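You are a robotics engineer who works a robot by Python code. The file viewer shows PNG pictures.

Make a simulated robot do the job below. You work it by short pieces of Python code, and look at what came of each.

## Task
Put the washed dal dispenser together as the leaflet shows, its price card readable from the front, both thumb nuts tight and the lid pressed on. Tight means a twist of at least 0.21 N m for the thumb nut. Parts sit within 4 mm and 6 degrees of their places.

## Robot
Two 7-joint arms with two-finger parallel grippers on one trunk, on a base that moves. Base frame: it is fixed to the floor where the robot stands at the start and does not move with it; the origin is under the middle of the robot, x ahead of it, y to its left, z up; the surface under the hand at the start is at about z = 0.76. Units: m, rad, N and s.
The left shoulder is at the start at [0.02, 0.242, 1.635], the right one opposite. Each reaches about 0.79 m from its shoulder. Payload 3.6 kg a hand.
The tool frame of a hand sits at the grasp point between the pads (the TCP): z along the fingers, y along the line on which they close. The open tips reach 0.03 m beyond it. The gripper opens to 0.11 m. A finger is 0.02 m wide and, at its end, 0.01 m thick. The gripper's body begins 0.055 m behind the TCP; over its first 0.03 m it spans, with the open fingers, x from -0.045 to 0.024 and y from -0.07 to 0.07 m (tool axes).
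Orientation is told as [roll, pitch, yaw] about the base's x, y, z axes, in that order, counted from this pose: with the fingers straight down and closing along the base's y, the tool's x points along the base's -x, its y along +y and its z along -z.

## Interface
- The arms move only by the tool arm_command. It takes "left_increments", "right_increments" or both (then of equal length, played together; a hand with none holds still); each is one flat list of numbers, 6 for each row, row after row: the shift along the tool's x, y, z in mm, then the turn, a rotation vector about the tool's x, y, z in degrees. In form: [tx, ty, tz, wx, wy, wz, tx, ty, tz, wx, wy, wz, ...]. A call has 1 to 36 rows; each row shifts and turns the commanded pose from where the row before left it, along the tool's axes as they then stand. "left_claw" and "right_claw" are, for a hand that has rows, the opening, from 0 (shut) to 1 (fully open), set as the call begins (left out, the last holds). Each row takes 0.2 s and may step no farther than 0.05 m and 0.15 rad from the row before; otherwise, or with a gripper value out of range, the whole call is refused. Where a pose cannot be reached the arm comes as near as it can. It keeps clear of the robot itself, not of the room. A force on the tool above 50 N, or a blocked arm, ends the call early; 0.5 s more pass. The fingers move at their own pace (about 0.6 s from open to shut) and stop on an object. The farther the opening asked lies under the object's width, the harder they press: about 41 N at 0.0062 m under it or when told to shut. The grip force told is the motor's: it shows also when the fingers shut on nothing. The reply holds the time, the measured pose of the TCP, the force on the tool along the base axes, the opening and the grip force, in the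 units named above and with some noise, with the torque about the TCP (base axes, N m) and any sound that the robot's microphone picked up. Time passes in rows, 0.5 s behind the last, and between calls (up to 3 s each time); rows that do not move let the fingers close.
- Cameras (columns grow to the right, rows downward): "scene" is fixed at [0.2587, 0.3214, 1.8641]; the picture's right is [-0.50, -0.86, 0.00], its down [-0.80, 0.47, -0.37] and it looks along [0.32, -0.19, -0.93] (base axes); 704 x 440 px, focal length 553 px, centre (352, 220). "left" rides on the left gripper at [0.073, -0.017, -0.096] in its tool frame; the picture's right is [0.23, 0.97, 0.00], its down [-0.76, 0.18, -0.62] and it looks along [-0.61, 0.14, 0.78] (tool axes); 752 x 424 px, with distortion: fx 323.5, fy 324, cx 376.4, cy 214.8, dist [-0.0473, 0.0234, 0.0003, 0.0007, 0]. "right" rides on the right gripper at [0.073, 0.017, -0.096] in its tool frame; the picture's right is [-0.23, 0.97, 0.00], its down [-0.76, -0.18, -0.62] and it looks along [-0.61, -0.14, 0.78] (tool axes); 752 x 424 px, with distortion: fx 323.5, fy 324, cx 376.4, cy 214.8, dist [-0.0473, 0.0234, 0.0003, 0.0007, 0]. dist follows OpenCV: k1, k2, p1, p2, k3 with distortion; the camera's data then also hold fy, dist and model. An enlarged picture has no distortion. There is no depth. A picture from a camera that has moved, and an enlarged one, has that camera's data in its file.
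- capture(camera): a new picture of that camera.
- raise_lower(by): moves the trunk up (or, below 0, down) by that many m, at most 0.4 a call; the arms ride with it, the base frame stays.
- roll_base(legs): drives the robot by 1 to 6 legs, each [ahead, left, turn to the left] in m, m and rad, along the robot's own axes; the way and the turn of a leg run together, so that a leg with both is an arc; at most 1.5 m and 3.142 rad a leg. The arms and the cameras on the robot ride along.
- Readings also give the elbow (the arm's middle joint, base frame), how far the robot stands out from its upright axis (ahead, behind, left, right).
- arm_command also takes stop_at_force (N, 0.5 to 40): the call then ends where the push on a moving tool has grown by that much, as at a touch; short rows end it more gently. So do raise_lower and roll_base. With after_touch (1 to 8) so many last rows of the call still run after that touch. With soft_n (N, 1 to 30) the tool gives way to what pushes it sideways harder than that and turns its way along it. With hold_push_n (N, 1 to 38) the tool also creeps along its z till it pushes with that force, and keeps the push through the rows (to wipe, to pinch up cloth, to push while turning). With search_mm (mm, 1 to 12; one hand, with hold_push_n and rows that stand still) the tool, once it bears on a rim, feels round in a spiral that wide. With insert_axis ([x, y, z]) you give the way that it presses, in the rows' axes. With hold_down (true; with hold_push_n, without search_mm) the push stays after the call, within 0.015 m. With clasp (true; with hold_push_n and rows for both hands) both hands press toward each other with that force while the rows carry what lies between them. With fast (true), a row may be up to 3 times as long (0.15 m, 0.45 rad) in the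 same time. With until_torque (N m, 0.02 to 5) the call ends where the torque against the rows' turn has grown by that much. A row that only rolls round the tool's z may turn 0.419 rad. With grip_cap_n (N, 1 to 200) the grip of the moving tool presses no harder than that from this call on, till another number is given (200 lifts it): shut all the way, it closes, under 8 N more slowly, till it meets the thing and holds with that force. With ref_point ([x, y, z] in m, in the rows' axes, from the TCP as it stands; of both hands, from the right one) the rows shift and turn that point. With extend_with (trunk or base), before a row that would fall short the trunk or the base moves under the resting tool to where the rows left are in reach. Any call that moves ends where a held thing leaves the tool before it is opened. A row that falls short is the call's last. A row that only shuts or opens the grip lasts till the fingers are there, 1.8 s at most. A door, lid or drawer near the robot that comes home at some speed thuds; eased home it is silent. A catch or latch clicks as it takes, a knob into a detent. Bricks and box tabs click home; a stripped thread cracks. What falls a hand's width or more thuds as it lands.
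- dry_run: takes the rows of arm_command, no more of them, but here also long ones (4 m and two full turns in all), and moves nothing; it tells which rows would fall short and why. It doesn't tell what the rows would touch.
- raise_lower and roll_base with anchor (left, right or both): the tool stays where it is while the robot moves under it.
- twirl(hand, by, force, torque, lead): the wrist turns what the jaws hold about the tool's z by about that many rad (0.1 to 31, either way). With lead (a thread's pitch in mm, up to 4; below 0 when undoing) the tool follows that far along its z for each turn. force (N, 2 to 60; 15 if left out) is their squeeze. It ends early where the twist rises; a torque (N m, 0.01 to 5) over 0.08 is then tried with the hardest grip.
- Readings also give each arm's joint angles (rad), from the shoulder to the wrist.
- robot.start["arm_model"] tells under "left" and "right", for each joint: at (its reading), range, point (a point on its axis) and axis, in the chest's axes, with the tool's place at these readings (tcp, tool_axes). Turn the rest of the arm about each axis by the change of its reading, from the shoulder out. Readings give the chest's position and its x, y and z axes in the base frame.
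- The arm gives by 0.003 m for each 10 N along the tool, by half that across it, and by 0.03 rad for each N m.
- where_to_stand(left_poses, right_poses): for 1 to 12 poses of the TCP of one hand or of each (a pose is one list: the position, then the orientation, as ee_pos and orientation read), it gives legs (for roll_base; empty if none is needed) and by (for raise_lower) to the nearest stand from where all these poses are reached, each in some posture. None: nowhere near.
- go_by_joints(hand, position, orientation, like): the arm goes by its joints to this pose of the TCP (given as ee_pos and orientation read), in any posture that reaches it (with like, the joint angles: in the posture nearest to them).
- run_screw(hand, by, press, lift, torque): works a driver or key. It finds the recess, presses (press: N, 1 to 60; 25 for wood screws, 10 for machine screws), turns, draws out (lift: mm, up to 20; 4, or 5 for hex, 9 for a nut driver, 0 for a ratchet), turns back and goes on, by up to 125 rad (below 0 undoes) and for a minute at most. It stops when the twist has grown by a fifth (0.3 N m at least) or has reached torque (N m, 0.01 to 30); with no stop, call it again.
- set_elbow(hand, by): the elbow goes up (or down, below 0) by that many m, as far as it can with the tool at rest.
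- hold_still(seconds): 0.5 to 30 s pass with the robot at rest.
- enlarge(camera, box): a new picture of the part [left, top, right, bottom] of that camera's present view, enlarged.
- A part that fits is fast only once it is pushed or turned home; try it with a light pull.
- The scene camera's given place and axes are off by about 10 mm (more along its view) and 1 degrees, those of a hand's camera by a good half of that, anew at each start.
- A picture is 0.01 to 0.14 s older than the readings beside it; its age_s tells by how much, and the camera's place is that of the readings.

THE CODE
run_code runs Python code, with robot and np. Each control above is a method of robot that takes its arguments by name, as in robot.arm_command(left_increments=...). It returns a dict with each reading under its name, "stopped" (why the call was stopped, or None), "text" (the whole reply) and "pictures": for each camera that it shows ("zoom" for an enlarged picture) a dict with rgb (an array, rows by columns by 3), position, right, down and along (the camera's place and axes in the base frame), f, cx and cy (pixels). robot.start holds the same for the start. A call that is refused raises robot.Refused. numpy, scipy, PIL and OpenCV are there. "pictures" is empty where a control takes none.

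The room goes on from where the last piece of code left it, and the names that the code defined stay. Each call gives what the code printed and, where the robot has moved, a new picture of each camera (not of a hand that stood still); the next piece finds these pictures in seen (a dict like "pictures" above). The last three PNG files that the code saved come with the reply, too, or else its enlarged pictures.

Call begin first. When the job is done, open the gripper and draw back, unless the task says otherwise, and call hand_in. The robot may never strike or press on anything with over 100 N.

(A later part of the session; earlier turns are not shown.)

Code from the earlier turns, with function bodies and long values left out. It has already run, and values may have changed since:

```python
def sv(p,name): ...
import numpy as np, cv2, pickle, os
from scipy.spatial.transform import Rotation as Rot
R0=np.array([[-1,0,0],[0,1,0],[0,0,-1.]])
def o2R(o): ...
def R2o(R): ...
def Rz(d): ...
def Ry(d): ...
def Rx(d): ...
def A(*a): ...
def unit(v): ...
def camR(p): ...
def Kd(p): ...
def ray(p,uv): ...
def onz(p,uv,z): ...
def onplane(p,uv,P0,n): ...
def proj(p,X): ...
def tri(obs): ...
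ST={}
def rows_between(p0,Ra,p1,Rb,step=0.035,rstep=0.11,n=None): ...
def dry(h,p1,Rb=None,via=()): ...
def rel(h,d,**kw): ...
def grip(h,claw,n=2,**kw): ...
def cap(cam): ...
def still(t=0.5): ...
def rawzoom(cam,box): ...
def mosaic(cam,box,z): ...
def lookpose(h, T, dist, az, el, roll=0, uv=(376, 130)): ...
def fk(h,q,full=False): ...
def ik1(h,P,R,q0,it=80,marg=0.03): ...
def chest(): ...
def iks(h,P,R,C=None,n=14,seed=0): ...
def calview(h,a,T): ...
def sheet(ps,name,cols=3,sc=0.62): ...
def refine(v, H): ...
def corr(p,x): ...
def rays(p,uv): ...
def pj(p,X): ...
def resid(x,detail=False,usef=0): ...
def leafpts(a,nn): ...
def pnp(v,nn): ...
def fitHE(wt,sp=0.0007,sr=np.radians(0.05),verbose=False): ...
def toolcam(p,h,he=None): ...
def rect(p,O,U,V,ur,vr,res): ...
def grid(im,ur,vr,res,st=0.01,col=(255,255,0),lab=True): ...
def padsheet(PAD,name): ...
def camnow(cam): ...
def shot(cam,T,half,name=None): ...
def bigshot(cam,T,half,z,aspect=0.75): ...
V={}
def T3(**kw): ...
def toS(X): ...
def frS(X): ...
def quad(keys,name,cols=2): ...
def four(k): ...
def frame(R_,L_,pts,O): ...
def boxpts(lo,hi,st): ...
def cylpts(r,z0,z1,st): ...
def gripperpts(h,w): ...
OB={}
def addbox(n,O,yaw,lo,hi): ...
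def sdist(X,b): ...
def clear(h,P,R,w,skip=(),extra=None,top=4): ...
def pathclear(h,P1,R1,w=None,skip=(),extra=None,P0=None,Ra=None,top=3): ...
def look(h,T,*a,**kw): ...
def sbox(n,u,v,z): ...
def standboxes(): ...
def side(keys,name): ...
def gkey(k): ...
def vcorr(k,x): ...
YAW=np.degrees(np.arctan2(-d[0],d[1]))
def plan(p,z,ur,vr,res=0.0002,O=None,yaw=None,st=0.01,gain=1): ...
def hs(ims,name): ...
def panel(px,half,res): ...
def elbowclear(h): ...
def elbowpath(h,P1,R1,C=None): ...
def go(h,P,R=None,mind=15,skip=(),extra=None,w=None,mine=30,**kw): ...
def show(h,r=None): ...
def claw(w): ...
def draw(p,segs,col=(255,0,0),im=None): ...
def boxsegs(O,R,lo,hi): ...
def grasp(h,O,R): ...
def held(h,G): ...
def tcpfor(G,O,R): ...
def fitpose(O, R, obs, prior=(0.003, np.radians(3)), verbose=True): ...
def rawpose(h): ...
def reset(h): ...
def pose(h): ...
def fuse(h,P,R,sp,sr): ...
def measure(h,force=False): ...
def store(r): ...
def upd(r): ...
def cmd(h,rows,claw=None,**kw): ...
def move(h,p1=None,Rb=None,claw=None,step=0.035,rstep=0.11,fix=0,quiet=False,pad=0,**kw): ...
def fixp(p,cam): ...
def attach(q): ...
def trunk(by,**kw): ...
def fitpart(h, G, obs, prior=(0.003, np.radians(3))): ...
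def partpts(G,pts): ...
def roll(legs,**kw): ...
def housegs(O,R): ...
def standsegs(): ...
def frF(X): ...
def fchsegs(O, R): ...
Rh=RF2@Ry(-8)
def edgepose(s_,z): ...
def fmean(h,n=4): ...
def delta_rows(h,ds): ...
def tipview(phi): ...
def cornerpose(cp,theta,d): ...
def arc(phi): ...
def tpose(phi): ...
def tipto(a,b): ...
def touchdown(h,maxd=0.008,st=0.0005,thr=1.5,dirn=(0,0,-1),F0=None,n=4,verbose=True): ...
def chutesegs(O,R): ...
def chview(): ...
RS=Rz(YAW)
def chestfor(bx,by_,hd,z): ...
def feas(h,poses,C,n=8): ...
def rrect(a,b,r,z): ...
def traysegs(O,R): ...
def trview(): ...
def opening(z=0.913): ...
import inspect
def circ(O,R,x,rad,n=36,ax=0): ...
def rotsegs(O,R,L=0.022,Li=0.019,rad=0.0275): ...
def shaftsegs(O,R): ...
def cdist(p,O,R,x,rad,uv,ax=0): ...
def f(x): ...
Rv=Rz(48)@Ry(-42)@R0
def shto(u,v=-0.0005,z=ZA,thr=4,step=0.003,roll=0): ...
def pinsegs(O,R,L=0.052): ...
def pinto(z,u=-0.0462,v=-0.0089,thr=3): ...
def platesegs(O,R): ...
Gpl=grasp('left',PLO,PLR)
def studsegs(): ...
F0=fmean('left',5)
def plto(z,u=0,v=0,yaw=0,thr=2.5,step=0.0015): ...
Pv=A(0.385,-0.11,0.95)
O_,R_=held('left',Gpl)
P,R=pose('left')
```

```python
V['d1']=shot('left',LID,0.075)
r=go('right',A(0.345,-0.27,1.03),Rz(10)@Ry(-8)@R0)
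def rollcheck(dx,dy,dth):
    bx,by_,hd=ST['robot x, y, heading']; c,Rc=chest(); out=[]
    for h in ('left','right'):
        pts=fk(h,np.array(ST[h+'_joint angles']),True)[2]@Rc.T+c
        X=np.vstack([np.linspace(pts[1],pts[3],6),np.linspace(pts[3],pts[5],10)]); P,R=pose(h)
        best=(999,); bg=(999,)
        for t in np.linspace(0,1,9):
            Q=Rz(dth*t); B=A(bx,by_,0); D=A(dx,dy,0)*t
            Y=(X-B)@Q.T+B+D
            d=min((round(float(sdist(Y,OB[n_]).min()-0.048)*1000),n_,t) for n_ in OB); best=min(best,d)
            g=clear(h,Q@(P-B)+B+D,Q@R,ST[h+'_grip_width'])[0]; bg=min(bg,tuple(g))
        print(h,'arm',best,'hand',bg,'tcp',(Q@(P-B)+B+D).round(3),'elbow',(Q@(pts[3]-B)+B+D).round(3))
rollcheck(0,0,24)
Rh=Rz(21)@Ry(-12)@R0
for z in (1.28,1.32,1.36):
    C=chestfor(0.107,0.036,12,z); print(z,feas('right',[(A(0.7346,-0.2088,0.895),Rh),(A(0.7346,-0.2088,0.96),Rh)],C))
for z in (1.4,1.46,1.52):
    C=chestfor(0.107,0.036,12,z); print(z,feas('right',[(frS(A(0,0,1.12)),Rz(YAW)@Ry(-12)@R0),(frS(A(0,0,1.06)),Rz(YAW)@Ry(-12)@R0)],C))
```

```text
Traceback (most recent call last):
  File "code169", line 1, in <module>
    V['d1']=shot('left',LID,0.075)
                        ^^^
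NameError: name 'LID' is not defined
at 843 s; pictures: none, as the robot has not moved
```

```python
LID=A(0.715,0.115,0.775)
V['d1']=shot('left',LID,0.075)
r=go('right',A(0.345,-0.27,1.03),Rz(10)@Ry(-8)@R0)
def rollcheck(dx,dy,dth):
    bx,by_,hd=ST['robot x, y, heading']; c,Rc=chest(); out=[]
    for h in ('left','right'):
        pts=fk(h,np.array(ST[h+'_joint angles']),True)[2]@Rc.T+c
        X=np.vstack([np.linspace(pts[1],pts[3],6),np.linspace(pts[3],pts[5],10)]); P,R=pose(h)
        best=(999,); bg=(999,)
        for t in np.linspace(0,1,9):
            Q=Rz(dth*t); B=A(bx,by_,0); D=A(dx,dy,0)*t
            Y=(X-B)@Q.T+B+D
            d=min((round(float(sdist(Y,OB[n_]).min()-0.048)*1000),n_,t) for n_ in OB); best=min(best,d)
            g=clear(h,Q@(P-B)+B+D,Q@R,ST[h+'_grip_width'])[0]; bg=min(bg,tuple(g))
        print(h,'arm',best,'hand',bg,'tcp',(Q@(P-B)+B+D).round(3),'elbow',(Q@(pts[3]-B)+B+D).round(3))
rollcheck(0,0,24)
Rh=Rz(21)@Ry(-12)@R0
for z in (1.28,1.32,1.36):
    C=chestfor(0.107,0.036,12,z); print(z,feas('right',[(A(0.7346,-0.2088,0.895),Rh),(A(0.7346,-0.2088,0.96),Rh)],C))
for z in (1.4,1.46,1.52):
    C=chestfor(0.107,0.036,12,z); print(z,feas('right',[(frS(A(0,0,1.12)),Rz(YAW)@Ry(-12)@R0),(frS(A(0,0,1.06)),Rz(YAW)@Ry(-12)@R0)],C))
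```

```text
right p [ 0.3452 -0.2702  1.0295] S [ -14.1 -328.8 1029.5] o [ 0.34 -7.96  9.97] F [-0.2, 0.9, -0.4] T [0.01, 0.02, 0.01] w 0.1095 gf 0.1 stop None
Traceback (most recent call last):
  File "code170", line 16, in <module>
    rollcheck(0,0,24)
    ~~~~~~~~~^^^^^^^^
  File "code170", line 14, in rollcheck
    g=clear(h,Q@(P-B)+B+D,Q@R,ST[h+'_grip_width'])[0]; bg=min(bg,tuple(g))
      ~~~~~~~~~~~~~~~~~~~~~~~~~~~~~~~~~~~~~~~~~~~~^^^
IndexError: list index out of range
at 845 s; pictures: scene, right, 1319_zoom.png
```

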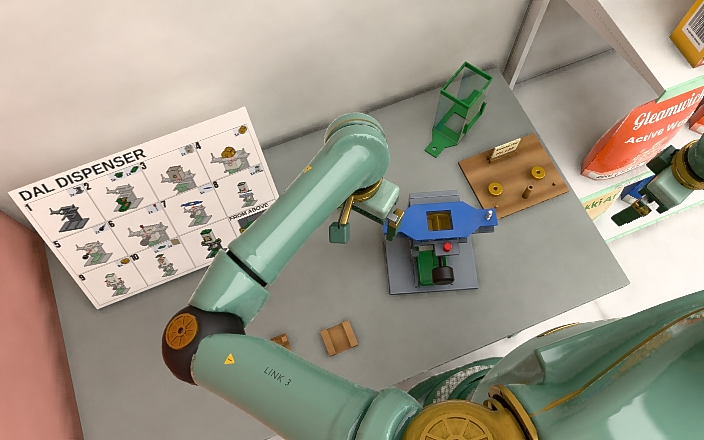

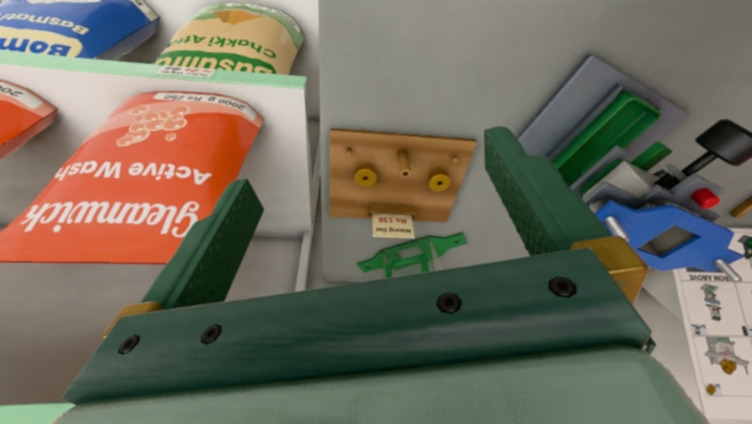

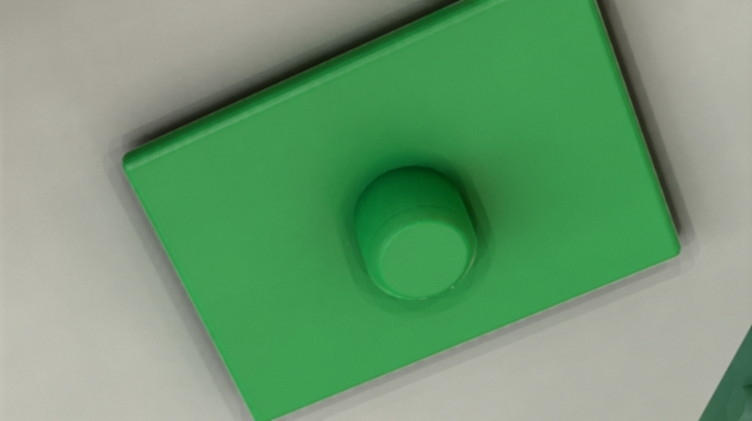

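```python
def rollcheck(dx,dy,dth):
    bx,by_,hd=ST['robot x, y, heading']; c,Rc=chest(); out=[]
    for h in ('left','right'):
        pts=fk(h,np.array(ST[h+'_joint angles']),True)[2]@Rc.T+c
        X=np.vstack([np.linspace(pts[1],pts[3],6),np.linspace(pts[3],pts[5],10)]); P,R=pose(h)
        best=(999,); bg=(999,)
        for t in np.linspace(0,1,9):
            Q=Rz(dth*t); B=A(bx,by_,0); D=A(dx,dy,0)*t
            Y=(X-B)@Q.T+B+D
            d=min((round(float(sdist(Y,OB[n_]).min()-0.048)*1000),n_,t) for n_ in OB); best=min(best,d)
            g=clear(h,Q@(P-B)+B+D,Q@R,ST[h+'_grip_width'])
            if g: bg=min(bg,tuple(g[0]))
        print(h,'arm',best,'hand',bg,'tcp',(Q@(P-B)+B+D).round(3),'elbow',(Q@(pts[3]-B)+B+D).round(3))
rollcheck(0,0,24)
Rh=Rz(21)@Ry(-12)@R0
for z in (1.28,1.32,1.36):
    C=chestfor(0.107,0.036,12,z); print(z,feas('right',[(A(0.7346,-0.2088,0.895),Rh),(A(0.7346,-0.2088,0.96),Rh)],C))
for z in (1.4,1.46,1.52):
    C=chestfor(0.107,0.036,12,z); print(z,feas('right',[(frS(A(0,0,1.12)),Rz(YAW)@Ry(-12)@R0),(frS(A(0,0,1.06)),Rz(YAW)@Ry(-12)@R0)],C))
```

```text
left arm (133, 'lshelf', np.float64(1.0)) hand (81.4, 'fing', 's_stud1') tcp [0.464 0.329 1.061] elbow [0.256 0.528 1.225]
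right arm (9, 'shelf', np.float64(1.0)) hand (58.2, 'fing', 's_stud-1') tcp [ 0.449 -0.147  1.03 ] elbow [ 0.356 -0.441  1.253]
1.28 [np.float64(1.13), np.float64(1.21)]
1.32 [np.float64(0.96), np.float64(1.15)]
1.36 [np.float64(0.73), np.float64(1.0)]
1.4 [np.float64(0.25), np.float64(0.24)]
1.46 [np.float64(0.25), np.float64(0.47)]
1.52 [np.float64(0.48), np.float64(0.69)]
at 845 s; pictures: none, as the robot has not moved
```

```python
print(ST['right_elbow'])
r=robot.set_elbow(hand='right',by=-0.13); upd(r); print(r['text'][:300]); print(ST['right_elbow'],ST['right_joint angles'])
rollcheck(0,0,24)
```

```text
[0.1395, -0.5012, 1.2505]
time_s: 846.5
left_ee_pos: [0.5523, 0.1581, 1.0613]
left_orientation: [-0.004, -0.002, -1.052]
left_force: [-0.6, 0.0, -0.1]
left_torque: [0.0, -0.02, 0.0]
left_grip_width: 0.11
left_grasp_force: 0.1
left_joint angles: [1.084, 0.803, -1.173, 1.955, 1.951, -2.096, 0.937]
left_elbow: [0.4409, 0.4241, 
[0.0961, -0.4358, 1.128] [0.188, 0.853, -0.415, 2.416, 1.703, -2.307, 1.356]
left arm (132, 'lshelf', np.float64(1.0)) hand (81.4, 'fing', 's_stud1') tcp [0.464 0.329 1.061] elbow [0.255 0.527 1.225]
right arm (61, 'shelf', np.float64(1.0)) hand (58.0, 'fing', 's_stud-1') tcp [ 0.449 -0.147  1.029] elbow [ 0.289 -0.401  1.127]
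at 846 s; pictures: scene
```

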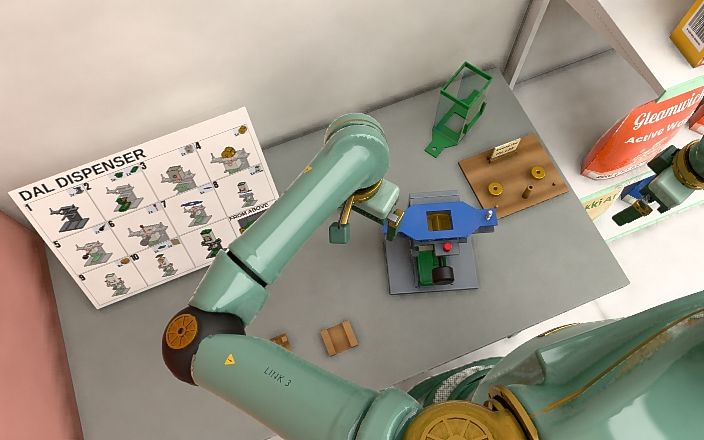

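```python
def simarm(h,C,q,way):
    c,Rc=C; q=np.array(q,float); p,R,pts=fk(h,q,True); P0=Rc@p+c; Ra=Rc@R; out=[]
    for P1,R1 in way:
        rv=Rot.from_matrix(Ra.T@R1).as_rotvec(); n=int(max(np.linalg.norm(P1-P0)/0.03,np.linalg.norm(rv)/0.15))+2; best=(999,)
        for t in np.linspace(0,1,n):
            q,e=ik1(h,Rc.T@(P0+t*(P1-P0)-c),Rc.T@Ra@Rot.from_rotvec(rv*t).as_matrix(),q,it=15)
            pts=fk(h,q,True)[2]@Rc.T+c
            X=np.vstack([np.linspace(pts[1],pts[3],6),np.linspace(pts[3],pts[5],10)])
            best=min(best,min((round(float(sdist(X,OB[n_]).min()-0.048)*1000),n_) for n_ in OB))
        out.append((best,pts[3].round(3).tolist(),np.round(e,3))); P0,Ra=P1,R1
    return out
for by_,hd in [(0.036,12),(0.06,8),(0.07,12),(0.09,14)]:
    C=chestfor(0.112,by_,hd,1.335)
    print(by_,hd,simarm('right',C,ST['right_joint angles'],[(A(0.6,-0.2,1.0),Rh),(A(0.72,-0.213,0.97),Rh),(A(0.7346,-0.2088,0.895),Rh)]))
    rollcheck(0.005,by_-0.036,hd+12.3)
```

```text
Traceback (most recent call last):
  File "code173", line 14, in <module>
    print(by_,hd,simarm('right',C,ST['right_joint angles'],[(A(0.6,-0.2,1.0),Rh),(A(0.72,-0.213,0.97),Rh),(A(0.7346,-0.2088,0.895),Rh)]))
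                 ~~~~~~^^^^^^^^^^^^^^^^^^^^^^^^^^^^^^^^^^^^^^^^^^^^^^^^^^^^^^^^^^^^^^^^^^^^^^^^^^^^^^^^^^^^^^^^^^^^^^^^^^^^^^^^^^^^^^^^^
  File "code173", line 2, in simarm
    c,Rc=C; q=np.array(q,float); p,R,pts=fk(h,q,True); P0=Rc@p+c; Ra=Rc@R; out=[]
                                 ^^^^^^^
ValueError: too many values to unpack (expected 3)
at 846 s; pictures: none, as the robot has not moved
```

```python
o=fk('right',np.array(ST['right_joint angles']),True); print([np.shape(x) for x in o])
src=inspect.getsource(simarm).replace("p,R,pts=fk(h,q,True)","p,R,pts=fk(h,q,True)[:3]"); exec(src)
for by_,hd in [(0.036,12),(0.06,8),(0.07,12),(0.09,14)]:
    C=chestfor(0.112,by_,hd,1.335)
    print(by_,hd,simarm('right',C,ST['right_joint angles'],[(A(0.6,-0.2,1.0),Rh),(A(0.72,-0.213,0.97),Rh),(A(0.7346,-0.2088,0.895),Rh)]))
    rollcheck(0.005,by_-0.036,hd+12.3)
```

```text
[(3,), (3, 3), (7, 3), (7, 3)]
0.036 12 [((19, 'shelf'), [0.328, -0.362, 1.104], np.float64(0.0)), ((17, 'shelf'), [0.405, -0.298, 1.122], np.float64(0.0)), ((33, 'shelf'), [0.415, -0.271, 1.12], np.float64(0.0))]
left arm (135, 'lshelf', np.float64(1.0)) hand (81.4, 'fing', 's_stud1') tcp [0.467 0.331 1.061] elbow [0.257 0.528 1.225]
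right arm (55, 'shelf', np.float64(1.0)) hand (54.3, 'fing', 's_stud-1') tcp [ 0.455 -0.145  1.029] elbow [ 0.296 -0.4    1.127]
0.06 8 [((36, 'shelf'), [0.315, -0.338, 1.102], np.float64(0.0)), ((36, 'shelf'), [0.399, -0.276, 1.13], np.float64(0.0)), ((56, 'shelf'), [0.414, -0.247, 1.135], np.float64(0.0))]
left arm (138, 'lshelf', np.float64(1.0)) hand (81.4, 'fing', 's_stud1') tcp [0.487 0.329 1.061] elbow [0.291 0.541 1.225]
right arm (82, 'shelf', np.float64(1.0)) hand (58.7, 'fing', 's_stud-1') tcp [ 0.442 -0.145  1.029] elbow [ 0.265 -0.388  1.127]
0.07 12 [((33, 'shelf'), [0.316, -0.344, 1.11], np.float64(0.0)), ((33, 'shelf'), [0.4, -0.278, 1.125], np.float64(0.0)), ((54, 'shelf'), [0.412, -0.25, 1.123], np.float64(0.0))]
left arm (114, 'lshelf', np.float64(1.0)) hand (81.4, 'fing', 's_stud1') tcp [0.467 0.365 1.061] elbow [0.257 0.562 1.225]
right arm (72, 'shelf', np.float64(1.0)) hand (47.5, 'fing', 's_stud-1') tcp [ 0.455 -0.111  1.029] elbow [ 0.296 -0.366  1.127]
0.09 14 [((38, 'shelf'), [0.31, -0.338, 1.118], np.float64(0.0)), ((38, 'shelf'), [0.398, -0.27, 1.125], np.float64(0.0)), ((62, 'shelf'), [0.411, -0.241, 1.121], np.float64(0.0))]
left arm (95, 'lshelf', np.float64(1.0)) hand (81.4, 'fing', 's_stud1') tcp [0.457 0.397 1.061] elbow [0.24  0.587 1.225]
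right arm (74, 'shelf', np.float64(1.0)) hand (50.2, 'fing', 's_stud-1') tcp [ 0.461 -0.079  1.029] elbow [ 0.311 -0.339  1.127]
at 846 s; pictures: none, as the robot has not moved
```

```python
for bx,by_,hd in [(0.118,0.11,8),(0.12,0.12,5),(0.118,0.10,3)]:
    C=chestfor(bx,by_,hd,1.31)
    print(by_,hd,simarm('right',C,ST['right_joint angles'],[(A(0.55,-0.15,1.0),Rh),(A(0.72,-0.213,0.97),Rh),(A(0.7346,-0.2088,0.895),Rh)]),feas('right',[(A(0.7346,-0.2088,0.895),Rh)],C))
    rollcheck(bx-0.107,by_-0.036,hd+12.3)
    C=chestfor(bx,by_,hd,1.5); print('   ',feas('right',[(frS(A(0,0,1.12)),Rz(YAW)@Ry(-12)@R0),(frS(A(0,0,1.06)),Rz(YAW)@Ry(-12)@R0)],C))
```

```text
0.11 8 [((73, 'shelf'), [0.293, -0.327, 1.092], np.float64(0.0)), ((62, 'shelf'), [0.398, -0.255, 1.112], np.float64(0.0)), ((75, 'shelf'), [0.409, -0.229, 1.108], np.float64(0.0))] [np.float64(0.9)]
left arm (112, 'lshelf', np.float64(1.0)) hand (81.4, 'fing', 's_stud1') tcp [0.493 0.379 1.061] elbow [0.297 0.591 1.225]
right arm (100, 'shelf', np.float64(0.0)) hand (53.3, 'fing', 's_stud-1') tcp [ 0.448 -0.095  1.029] elbow [ 0.271 -0.338  1.127]
    [np.float64(0.42), np.float64(0.69)]
0.12 5 [((82, 'shelf'), [0.286, -0.314, 1.088], np.float64(0.0)), ((73, 'shelf'), [0.397, -0.243, 1.117], np.float64(0.0)), ((86, 'shelf'), [0.41, -0.217, 1.118], np.float64(0.0))] [np.float64(0.8)]
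left arm (118, 'lshelf', np.float64(1.0)) hand (81.4, 'fing', 's_stud1') tcp [0.508 0.369 1.061] elbow [0.324 0.591 1.225]
right arm (100, 'shelf', np.float64(0.0)) hand (55.0, 'fing', 's_stud-1') tcp [ 0.439 -0.102  1.029] elbow [ 0.249 -0.335  1.127]
    [np.float64(0.44), np.float64(0.67)]
0.1 3 [((78, 'shelf'), [0.292, -0.318, 1.08], np.float64(0.0)), ((68, 'shelf'), [0.397, -0.251, 1.12], np.float64(0.0)), ((79, 'shelf'), [0.411, -0.224, 1.124], np.float64(0.0))] [np.float64(0.73)]
left arm (136, 'lshelf', np.float64(1.0)) hand (81.4, 'fing', 's_stud1') tcp [0.515 0.335 1.061] elbow [0.339 0.563 1.225]
right arm (100, 'shelf', np.float64(0.0)) hand (59.5, 'fing', 's_stud-1') tcp [ 0.429 -0.133  1.029] elbow [ 0.231 -0.36   1.127]
    [np.float64(0.45), np.float64(0.61)]
at 846 s; pictures: none, as the robot has not moved
```

```python
rollcheck(0.011,0.079,0)
r=roll([[-0.006,0.0795,0.0],[0,0,np.radians(17.3)]])
print(elbowclear('left'),elbowclear('right'))
```

```text
left arm (190, 'lshelf', np.float64(1.0)) hand (81.4, 'fing', 's_stud1') tcp [0.563 0.237 1.061] elbow [0.453 0.504 1.225]
right arm (100, 'shelf', np.float64(0.0)) hand (72.5, 'fing', 'shelf') tcp [ 0.356 -0.191  1.029] elbow [ 0.106 -0.358  1.127]
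base [0.1196, 0.1211, 0.082] stands out [0.47, 0.309, 0.521, 0.543] chest [0.1344, 0.123, 1.3354] L [0.5088, 0.3652, 1.0609] [0.3252, 0.5864, 1.225] (121, 'lshelf') R [0.4377, -0.1058, 1.0302] [0.2483, -0.3409, 1.1266] (119, 'shelf') None
(121, 'lshelf') (119, 'shelf')
at 849 s; pictures: scene, right, left
```

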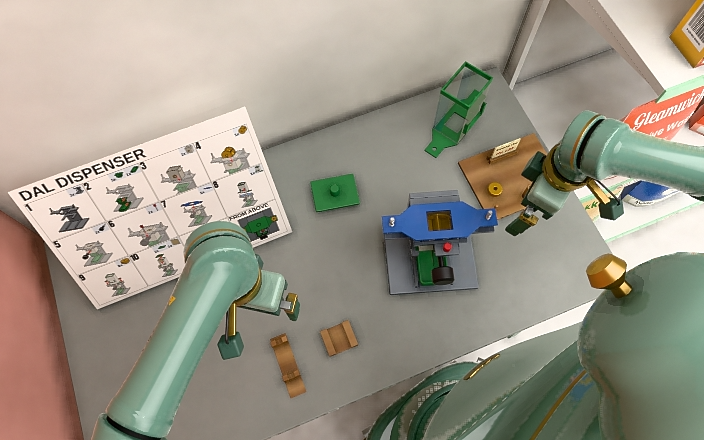

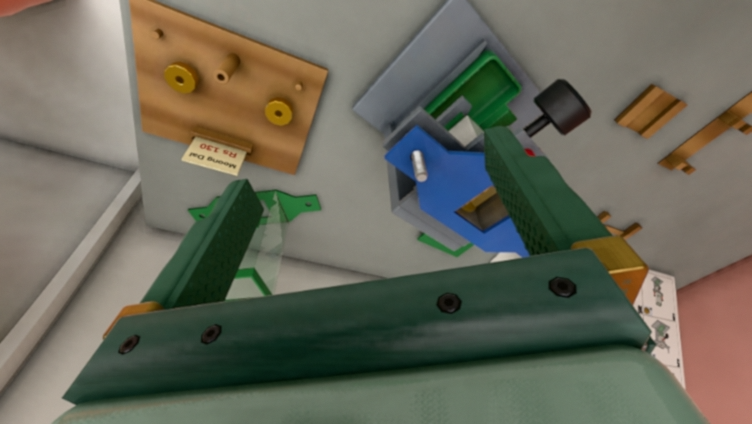

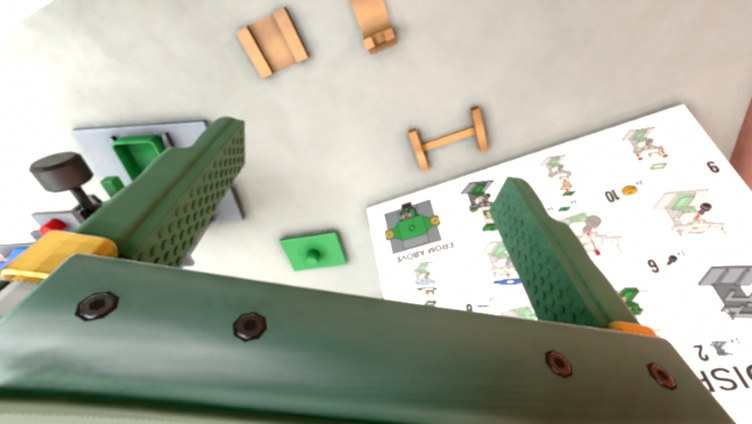

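```python
r=go('right',A(0.55,-0.17,1.02),Rh); print(ST['right_elbow'],elbowclear('right'))
r=go('right',A(0.645,-0.235,0.93),Rz(21)@Ry(-20)@R0,mind=10); print(ST['right_elbow'],elbowclear('right')); still(0.5)
HC=A(0.7346,-0.2088,0.835)
V['o1']=bigshot('right',HC,0.12,3,aspect=0.75); sv(V['o1'],'o1.png')
```

```text
right p [ 0.5502 -0.17    1.0209] S [ 123.2 -146.6 1020.9] o [  0.11 -11.8   20.97] F [-0.7, 0.7, 0.1] T [0.02, 0.01, 0.0] w 0.1095 gf 0.1 stop None
[0.2714, -0.3178, 1.1166] (78, 'shelf')
right p [ 0.6442 -0.2351  0.929 ] S [ 236.5 -162.   929. ] o [  0.11 -19.88  21.08] F [-0.3, 0.1, 0.2] T [0.03, 0.03, -0.02] w 0.1095 gf 0.0 stop None
[0.2931, -0.2744, 1.0952] (60, 'shelf')
at 852 s; pictures: scene, right, o1.png
```

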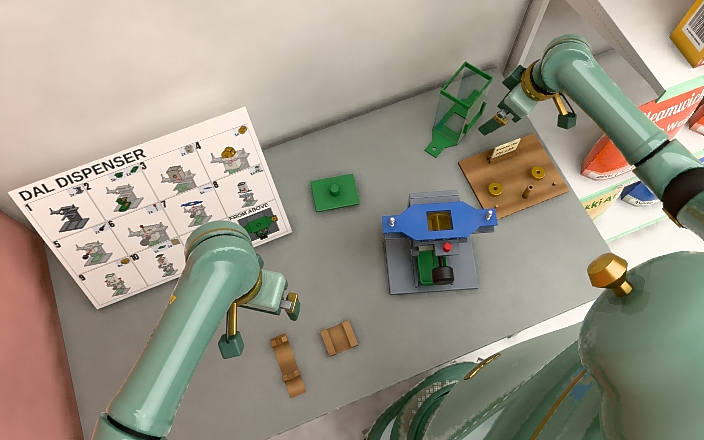

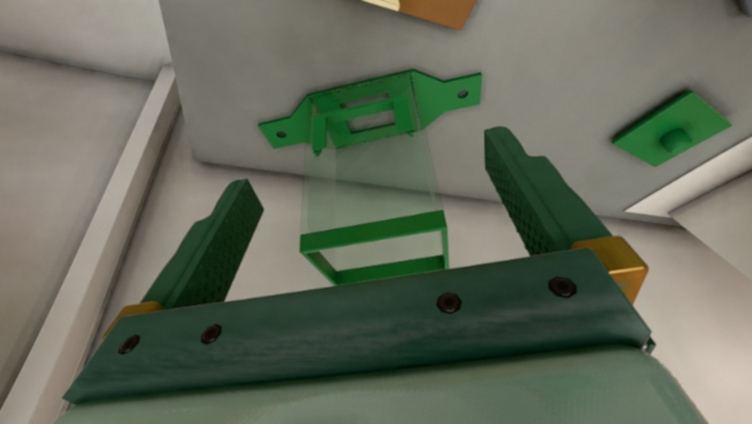

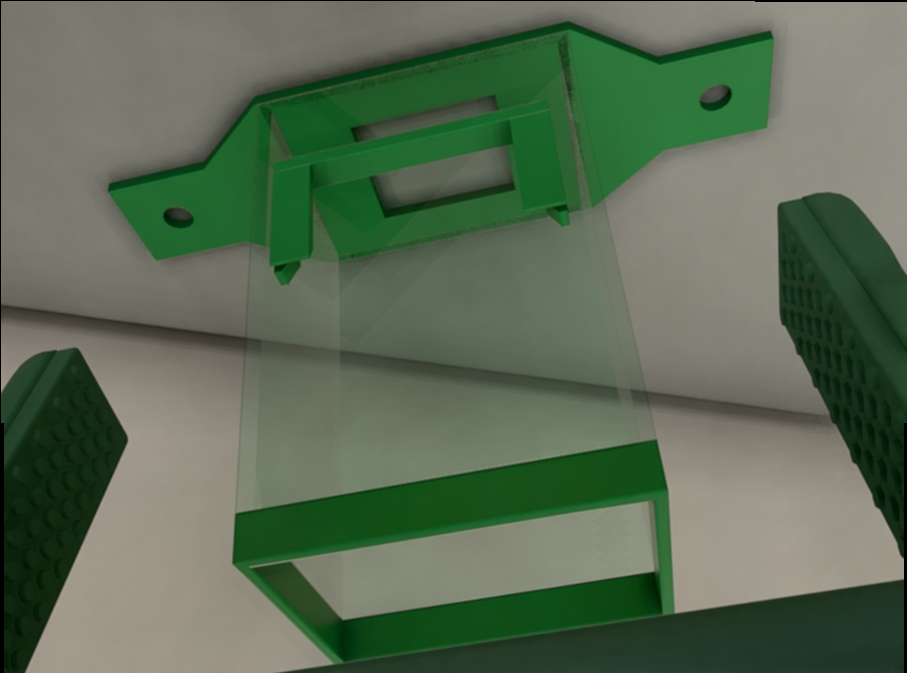

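```python
HPO=A(0.7346,-0.2088,0.9088); HR=Rz(21.0)
V['o1z']=shot('right',HPO+HR@A(-0.037,0,-0.10),0.06,'o1z.png')
r=go('right',A(0.70,-0.205,0.975),Rz(21)@Ry(-5)@R0,mind=10); print(ST['right_elbow'],elbowclear('right')); still(0.5)
V['o2']=bigshot('right',HC,0.12,3,aspect=0.75); sv(V['o2'],'o2.png')
V['o2z']=shot('right',HPO+HR@A(-0.037,0,-0.10),0.06,'o2z.png')
```

```text
right p [ 0.7003 -0.2056  0.975 ] S [ 273.2 -110.3  975. ] o [ 0.11 -4.81 20.97] F [0.0, 0.2, 0.4] T [0.03, 0.0, -0.02] w 0.1095 gf 0.0 stop None
[0.3955, -0.2253, 1.1464] (103, 'shelf')
at 853 s; pictures: scene, right, o1z.png, o2.png, o2z.png
```

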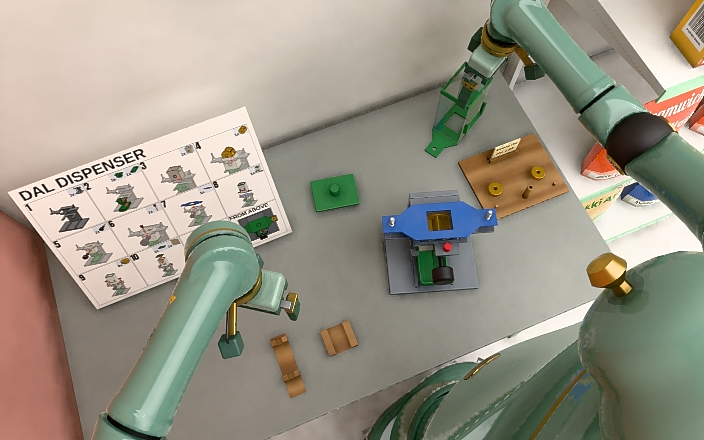

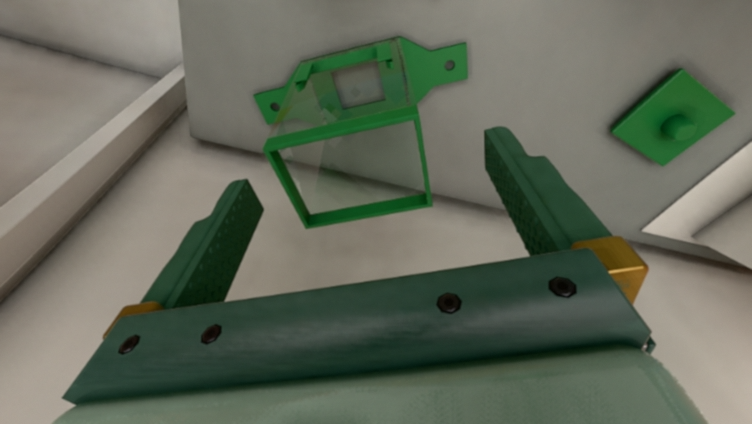

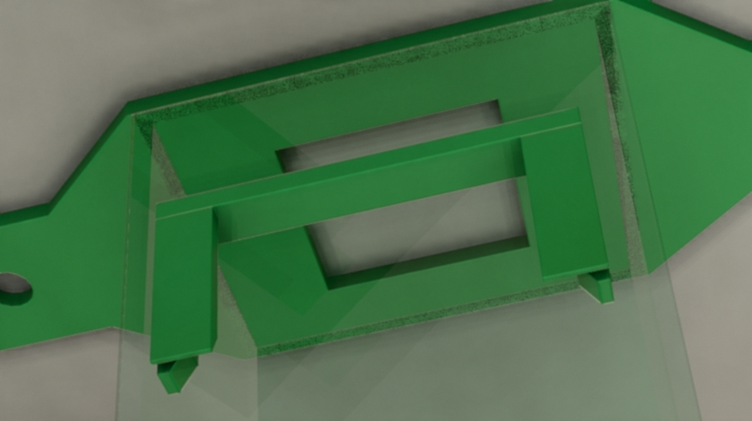

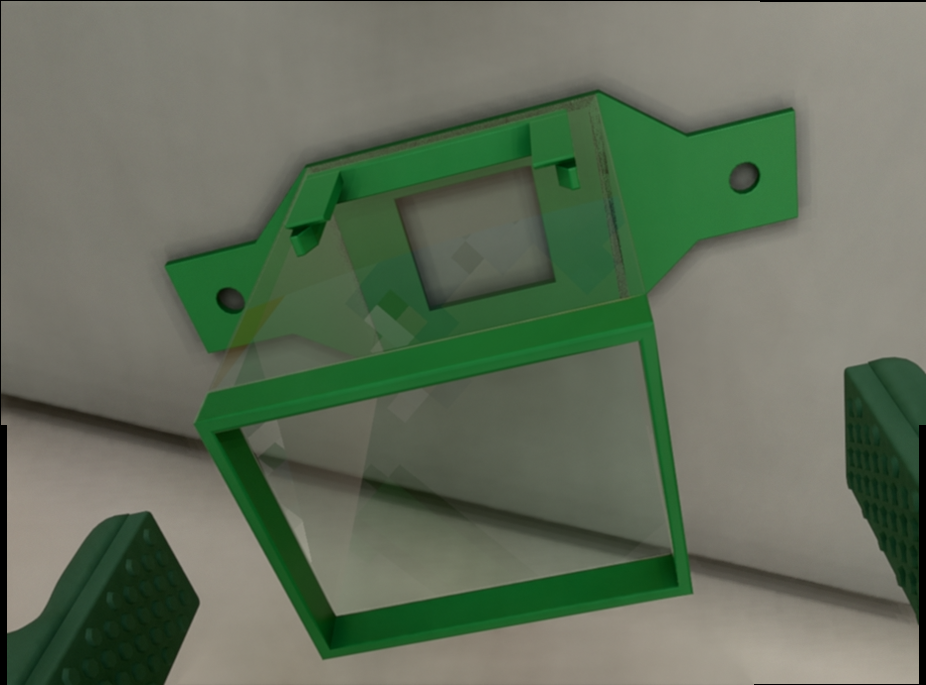

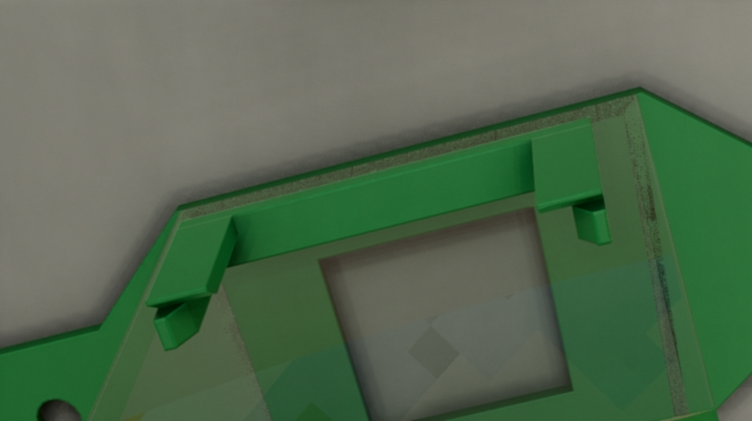

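```python
pts={'hR':dict(o1=(178,217),o2=(230,300)),'hL':dict(o1=(715,97),o2=(744,177)),'tFR':dict(o1=(233,562),o2=(195,425)),'tFL':dict(o1=(668,490),o2=(652,323)),
'rimlowR':dict(o1=(236,513),o2=(208,395)),'rimlowL':dict(o1=(657,440),o2=(647,294)),
'lipRo':dict(o1z=(150,364),o2z=(146,306)),'lipRi':dict(o1z=(212,351),o2z=(210,294)),'lipLi':dict(o1z=(542,281),o2z=(538,212)),'lipLo':dict(o1z=(608,267),o2z=(604,198)),
'leadR':dict(o1z=(172,394),o2z=(168,350)),'leadL':dict(o1z=(608,303),o2z=(604,244)),'flR':dict(o1z=(212,207),o2z=(229,217)),'flL':dict(o1z=(522,139),o2z=(532,141)),
'endR':dict(o1=(109,191),o2=(165,266)),'endL':dict(o1=(773,39),o2=(794,111)),'endR2':dict(o1=(157,260),o2=(209,352)),'endL2':dict(o1=(768,127),o2=(798,217))}
X={}
for k,o in pts.items():
    X[k],e=T3(**o); print(k,X[k].round(4),((X[k]-HPO)@HR*1000).round(1),e)
for uv in [(324,659),(692,594),(195,425),(652,323),(337,640),(677,585),(216,434),(640,340)]: print(uv,((onz(V['o2'],uv,0.9088)-HPO)@HR*1000).round(1))
```

```text
hR [ 0.7652 -0.2886  0.7636] [   0.   -85.4 -145.2] [0.81 0.81]
hL [ 0.7033 -0.1288  0.7639] [  -0.6   85.9 -144.9] [1.05 1.05]
tFR [ 0.7203 -0.2625  0.9082] [-32.6 -45.1  -0.6] [0.83 0.83]
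tFL [ 0.6874 -0.179   0.9091] [-33.4  44.7   0.3] [0.92 0.92]
rimlowR [ 0.7204 -0.2625  0.8967] [-32.5 -45.1 -12.1] [0.75 0.75]
rimlowL [ 0.6871 -0.1789  0.8976] [-33.6  44.9 -11.2] [1.11 1.11]
lipRo [ 0.7092 -0.257   0.8354] [-41.  -35.9 -73.4] [0.93 0.93]
lipRi [ 0.7064 -0.2474  0.8347] [-40.2 -26.  -74.1] [1.07 1.07]
lipLi [ 0.6875 -0.199   0.8349] [-40.4  26.  -73.9] [1.11 1.11]
lipLo [ 0.6844 -0.1895  0.8344] [-40.   36.  -74.4] [1.11 1.11]
leadR [ 0.7156 -0.2537  0.8356] [-33.8 -35.1 -73.2] [0.87 0.87]
leadL [ 0.6904 -0.1884  0.8358] [-34.   34.9 -73. ] [0.93 0.93]
flR [ 0.7051 -0.248   0.8038] [ -41.6  -26.1 -105. ] [0.68 0.68]
flL [ 0.6863 -0.1993  0.8043] [ -41.7   26.2 -104.5] [0.91 0.91]
endR [ 0.7564 -0.3086  0.7633] [ -15.5 -101.  -145.5] [0.68 0.68]
endL [ 0.6832 -0.1196  0.7638] [ -16.   101.7 -145. ] [1.01 1.01]
endR2 [ 0.7855 -0.2971  0.7637] [  15.9 -100.7 -145.1] [0.85 0.85]
endL2 [ 0.7129 -0.1075  0.7631] [  16.   102.4 -145.7] [0.81 0.81]
(324, 659) [ 34.5 -43.3   0. ]
(692, 594) [34.5 45.9  0. ]
(195, 425) [-32.8 -43.9   0. ]
(652, 323) [-33.4  45.7   0. ]
(337, 640) [ 29.1 -38.    0. ]
(677, 585) [30.9 42.9  0. ]
(216, 434) [-30.  -40.8   0. ]
(640, 340) [-30.6  43.1   0. ]
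at 853 s; pictures: none, as the robot has not moved
```

```python
HPO=HPO+HR@A(0.0002,0.0003,0)
def hopsegs(O,R):
    s=boxsegs(O,R,A(-0.0337,-0.045,-0.145),A(0.0337,0.045,0))
    for sg in (-1,1):
        s+=circ(O+R@A(0,sg*0.0856,-0.145),R,0,0.005,16,ax=2)
        s+=boxsegs(O,R,A(-0.016,sg*0.07,-0.14501),A(0.016,sg*0.1015,-0.145))
        s+=boxsegs(O,R,A(-0.0415,sg*0.026,-0.105),A(-0.0414,sg*0.036,-0.074))
    return s
HG=HPO+A(0,0,-0.010)
print(dry('right',HG,Rh))
r=go('right',HG+A(0,0,0.05),Rh,mind=5,fix=1); print(elbowclear('right'))
r=move('right',HG,Rh,step=0.006,stop_at_force=3); print(elbowclear('right'))
V['o3']=fixp(rawzoom('right',[130,0,630,282]),'right')
sv({'rgb':draw(V['o3'],hopsegs(HPO,HR))},'a.png')
```

```text
every row is in reach
right p [ 0.7348 -0.2083  0.9484] S [305.1 -97.  948.4] o [ -0.23 -12.03  21.03] F [-0.4, -0.1, 0.3] T [-0.04, 0.0, -0.01] w 0.1095 gf 0.0 stop None
(104, 'backwall')
right p [ 0.7344 -0.2082  0.8986] S [304.7 -97.2 898.6] o [ -0.23 -12.03  21.03] F [-0.2, 0.3, 0.6] T [-0.01, 0.01, -0.03] w 0.1095 gf 0.0 stop None
(105, 'backwall')
at 857 s; pictures: scene, right, a.png
```

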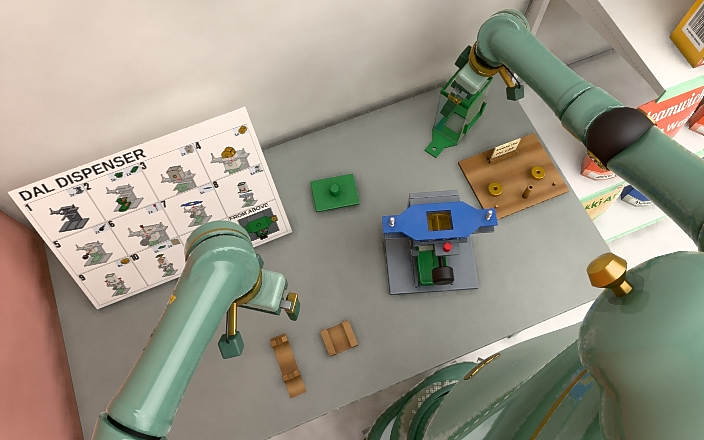

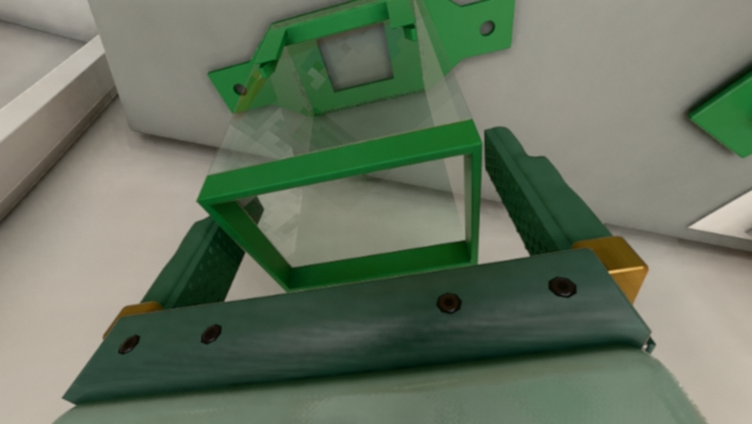

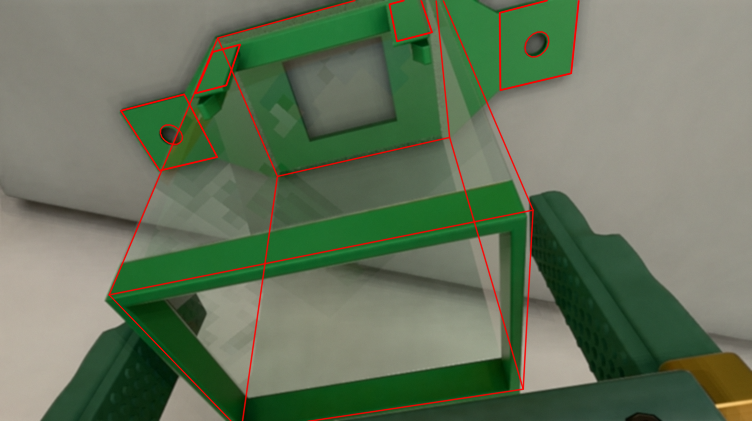

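```python
F0r=fmean('right',4)
r=grip('right',claw(0.0835),5)
Ghp=grasp('right',HPO,HR)
P,R=pose('right')
if r['right_grasp_force']>15:
    r=move('right',P+A(0,0,0.015),R,step=0.003)
    still(1); print(fmean('right',4)-F0r)
O_,R_=held('right',Ghp)
V['o4']=bigshot('right',O_+A(0,0,-0.06),0.11,2,aspect=0.7)
hs([V['o4']['rgb'],draw(V['o4'],hopsegs(O_,R_))],'a.png')
```

```text
right p [ 0.7344 -0.208   0.8982] S [304.7 -97.  898.2] o [ -0.11 -11.92  21.03] F [0.4, -0.6, 0.4] T [0.02, 0.01, 0.02] w 0.09 gf 40.4 stop None
   > right_mean force: [-0.42, 0.01, 0.19]
right p [ 0.7344 -0.208   0.9132] S [304.6 -97.  913.2] o [ -0.23 -11.92  21.03] F [-0.1, 0.1, -1.7] T [0.0, -0.01, 0.01] w 0.0899 gf 40.6 stop None
[-0.31  0.12 -1.91]
at 863 s; pictures: scene, right, a.png
```

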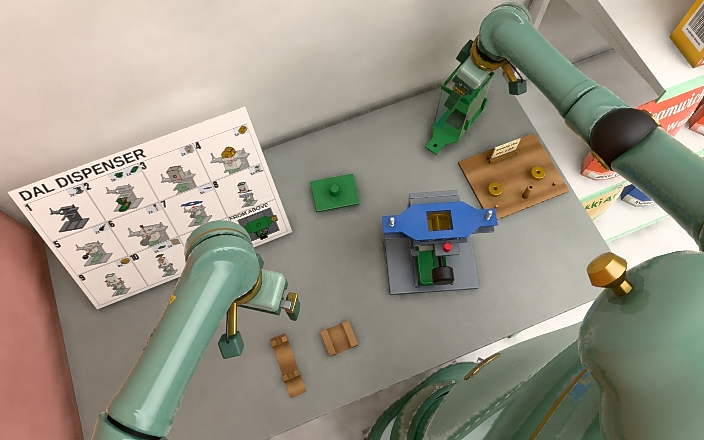

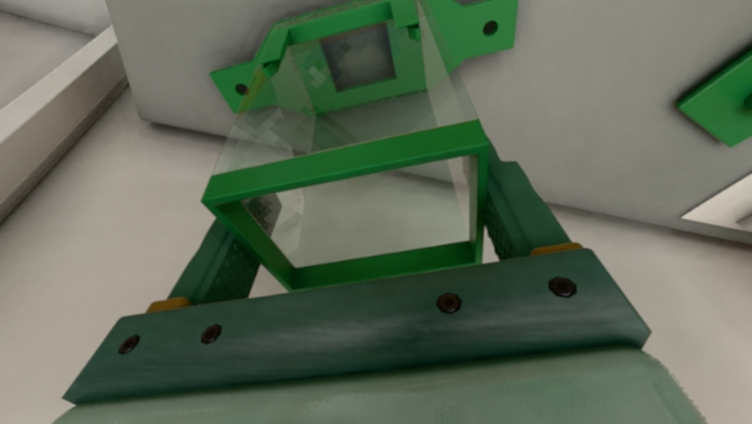

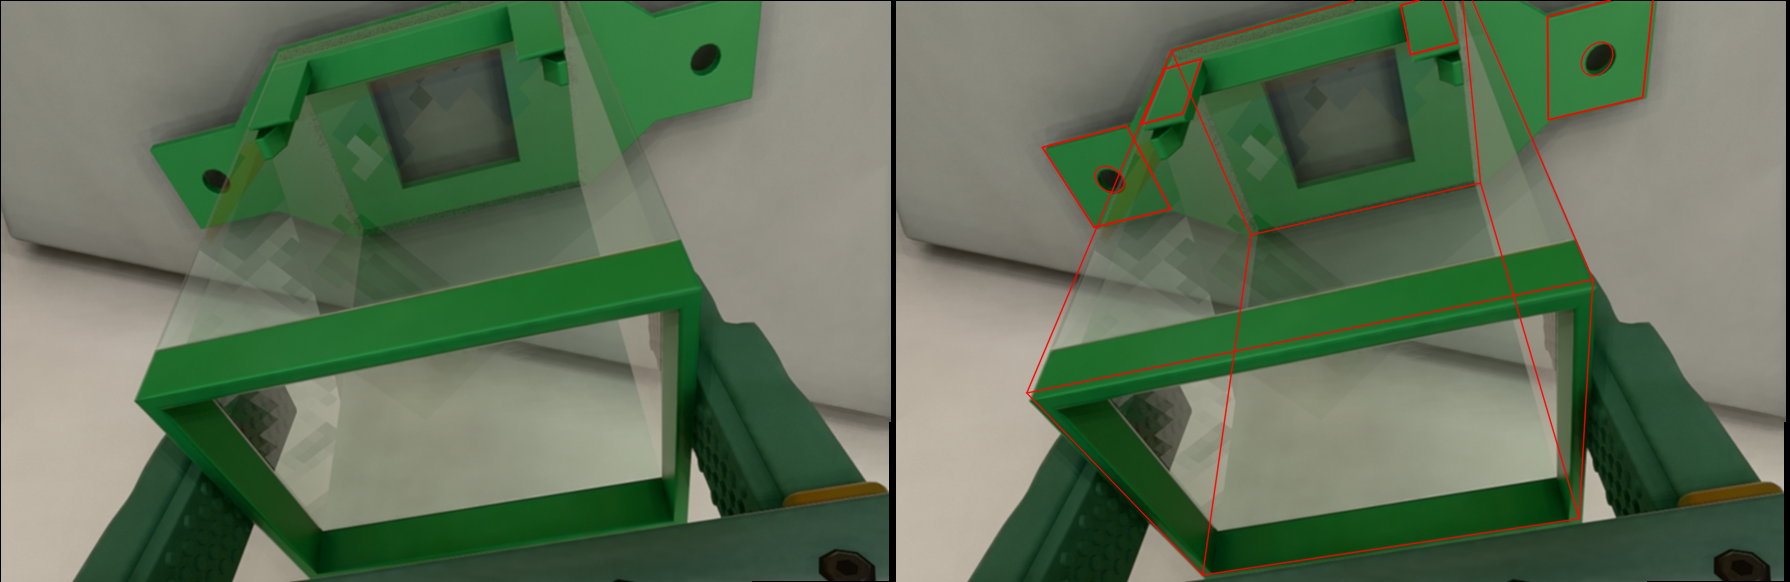

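```python
p=V['o4']
obs=[(p,(0,-0.0856,-0.145),(216,181)),(p,(0,0.0856,-0.145),(705,59)),(p,(0.016,0.1015,-0.145),(751,97)),(p,(-0.016,-0.1015,-0.145),(151,150)),(p,(0.016,-0.1015,-0.145),(202,229)),(p,(-0.0335,-0.045,0),(135,400)),(p,(-0.0335,0.045,0),(700,287))]
O2,R2=fitpose(O_,R_,obs,prior=(0.001,np.radians(0.5)))
Ghp=grasp('right',O2,R2)
OB.pop('hopper',None)
exh=partpts(Ghp,np.vstack([boxpts(A(-0.042,-0.045,-0.149),A(0.034,0.045,0),0.02),boxpts(A(-0.016,-0.1015,-0.149),A(0.016,0.1015,-0.145),0.016)]))
P,R=pose('right')
r=move('right',P+A(0,0,0.03),R,step=0.01)
r=go('right',A(0.695,-0.175,0.975),R,extra=exh,step=0.012,mind=10)
print(elbowclear('right'),ST['right_elbow'])
r=trunk(0.15)
O_,R_=held('right',Ghp); print(O_,R2o(R_@R0))
```

```text
shift mm [0.63 0.23 0.65] turn [0.18 0.16 0.3 ] res [ 1.2  0.4  0.   0.   0.1  0.2 -1.1 -0.4 -0.3 -0.   0.1 -0.1 -0.2 -0.2]
right p [ 0.7346 -0.208   0.9434] S [304.8 -96.9 943.4] o [ -0.17 -11.92  20.86] F [-0.8, -0.6, -1.9] T [-0.03, 0.0, -0.01] w 0.0899 gf 40.2 stop None
Traceback (most recent call last):
  File "code182", line 9, in <module>
    r=go('right',A(0.695,-0.175,0.975),R,extra=exh,step=0.012,mind=10)
  File "code40", line 15, in go
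    if c and c[0][0]<mind: raise RuntimeError('too close %s'%c)
                           ^^^^^^^^^^^^^^^^^^^^^^^^^^^^^^^^^^^^
RuntimeError: too close [(5.2, 'held', 'board', 0.83), (45.3, 'held', 'table', 0.0), (52.5, 'held', 'backwall', 0.0)]
at 864 s; pictures: scene, right
```

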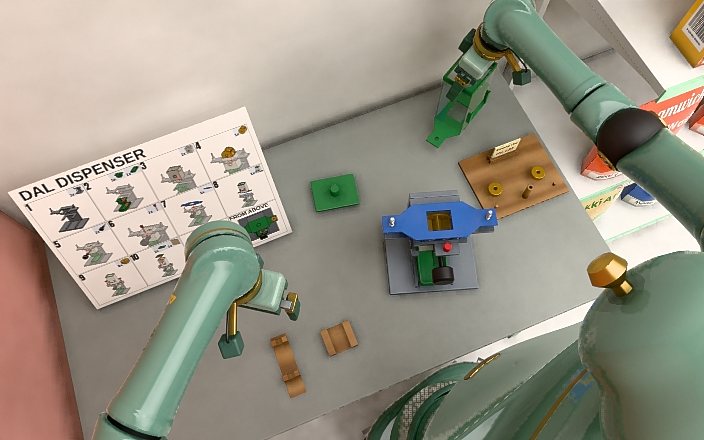

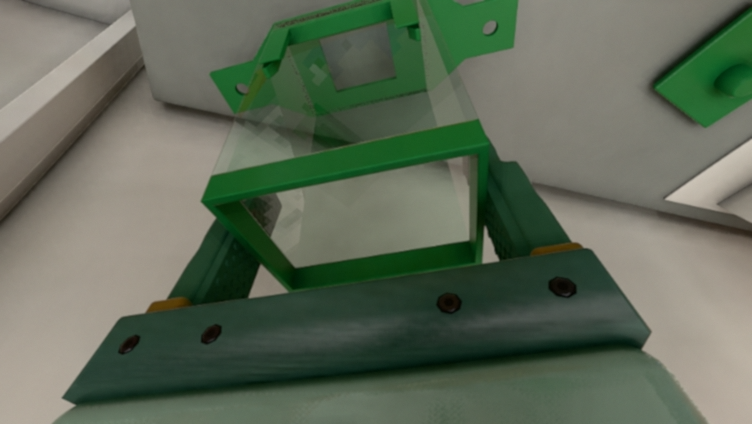

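```python
r=go('right',A(0.725,-0.20,0.99),R,extra=exh,step=0.012,mind=10)
r=go('right',A(0.695,-0.175,1.0),R,extra=exh,step=0.012,mind=10)
print(elbowclear('right'),ST['right_elbow'])
r=trunk(0.15)
O_,R_=held('right',Ghp); print(O_,R2o(R_@R0))
```

```text
right p [ 0.7249 -0.1999  0.9901] S [292.5 -94.  990.1] o [ -0.06 -11.97  21.08] F [-0.3, -0.4, -2.5] T [0.01, 0.02, 0.01] w 0.0899 gf 41.0 stop None
right p [ 0.695  -0.1749  1.0001] S [ 254.5  -85.4 1000.1] o [ -0.17 -11.97  21.08] F [0.6, -0.2, -1.7] T [-0.01, 0.0, 0.0] w 0.0899 gf 41.5 stop None
(104, 'shelf') [0.3782, -0.2315, 1.1254]
trunk [0.1216, 0.1215, 1.4848] L [0.5092, 0.3633, 1.2113] [0.3275, 0.5933, 1.4222] (111, 'lshelf') R [0.6948, -0.1757, 1.1483] [0.3778, -0.2434, 1.2951] (92, 'shelf') None
[ 0.6953 -0.1755  1.1596] [0.0037 0.0038 0.3729]
at 869 s; pictures: scene, right, left
```

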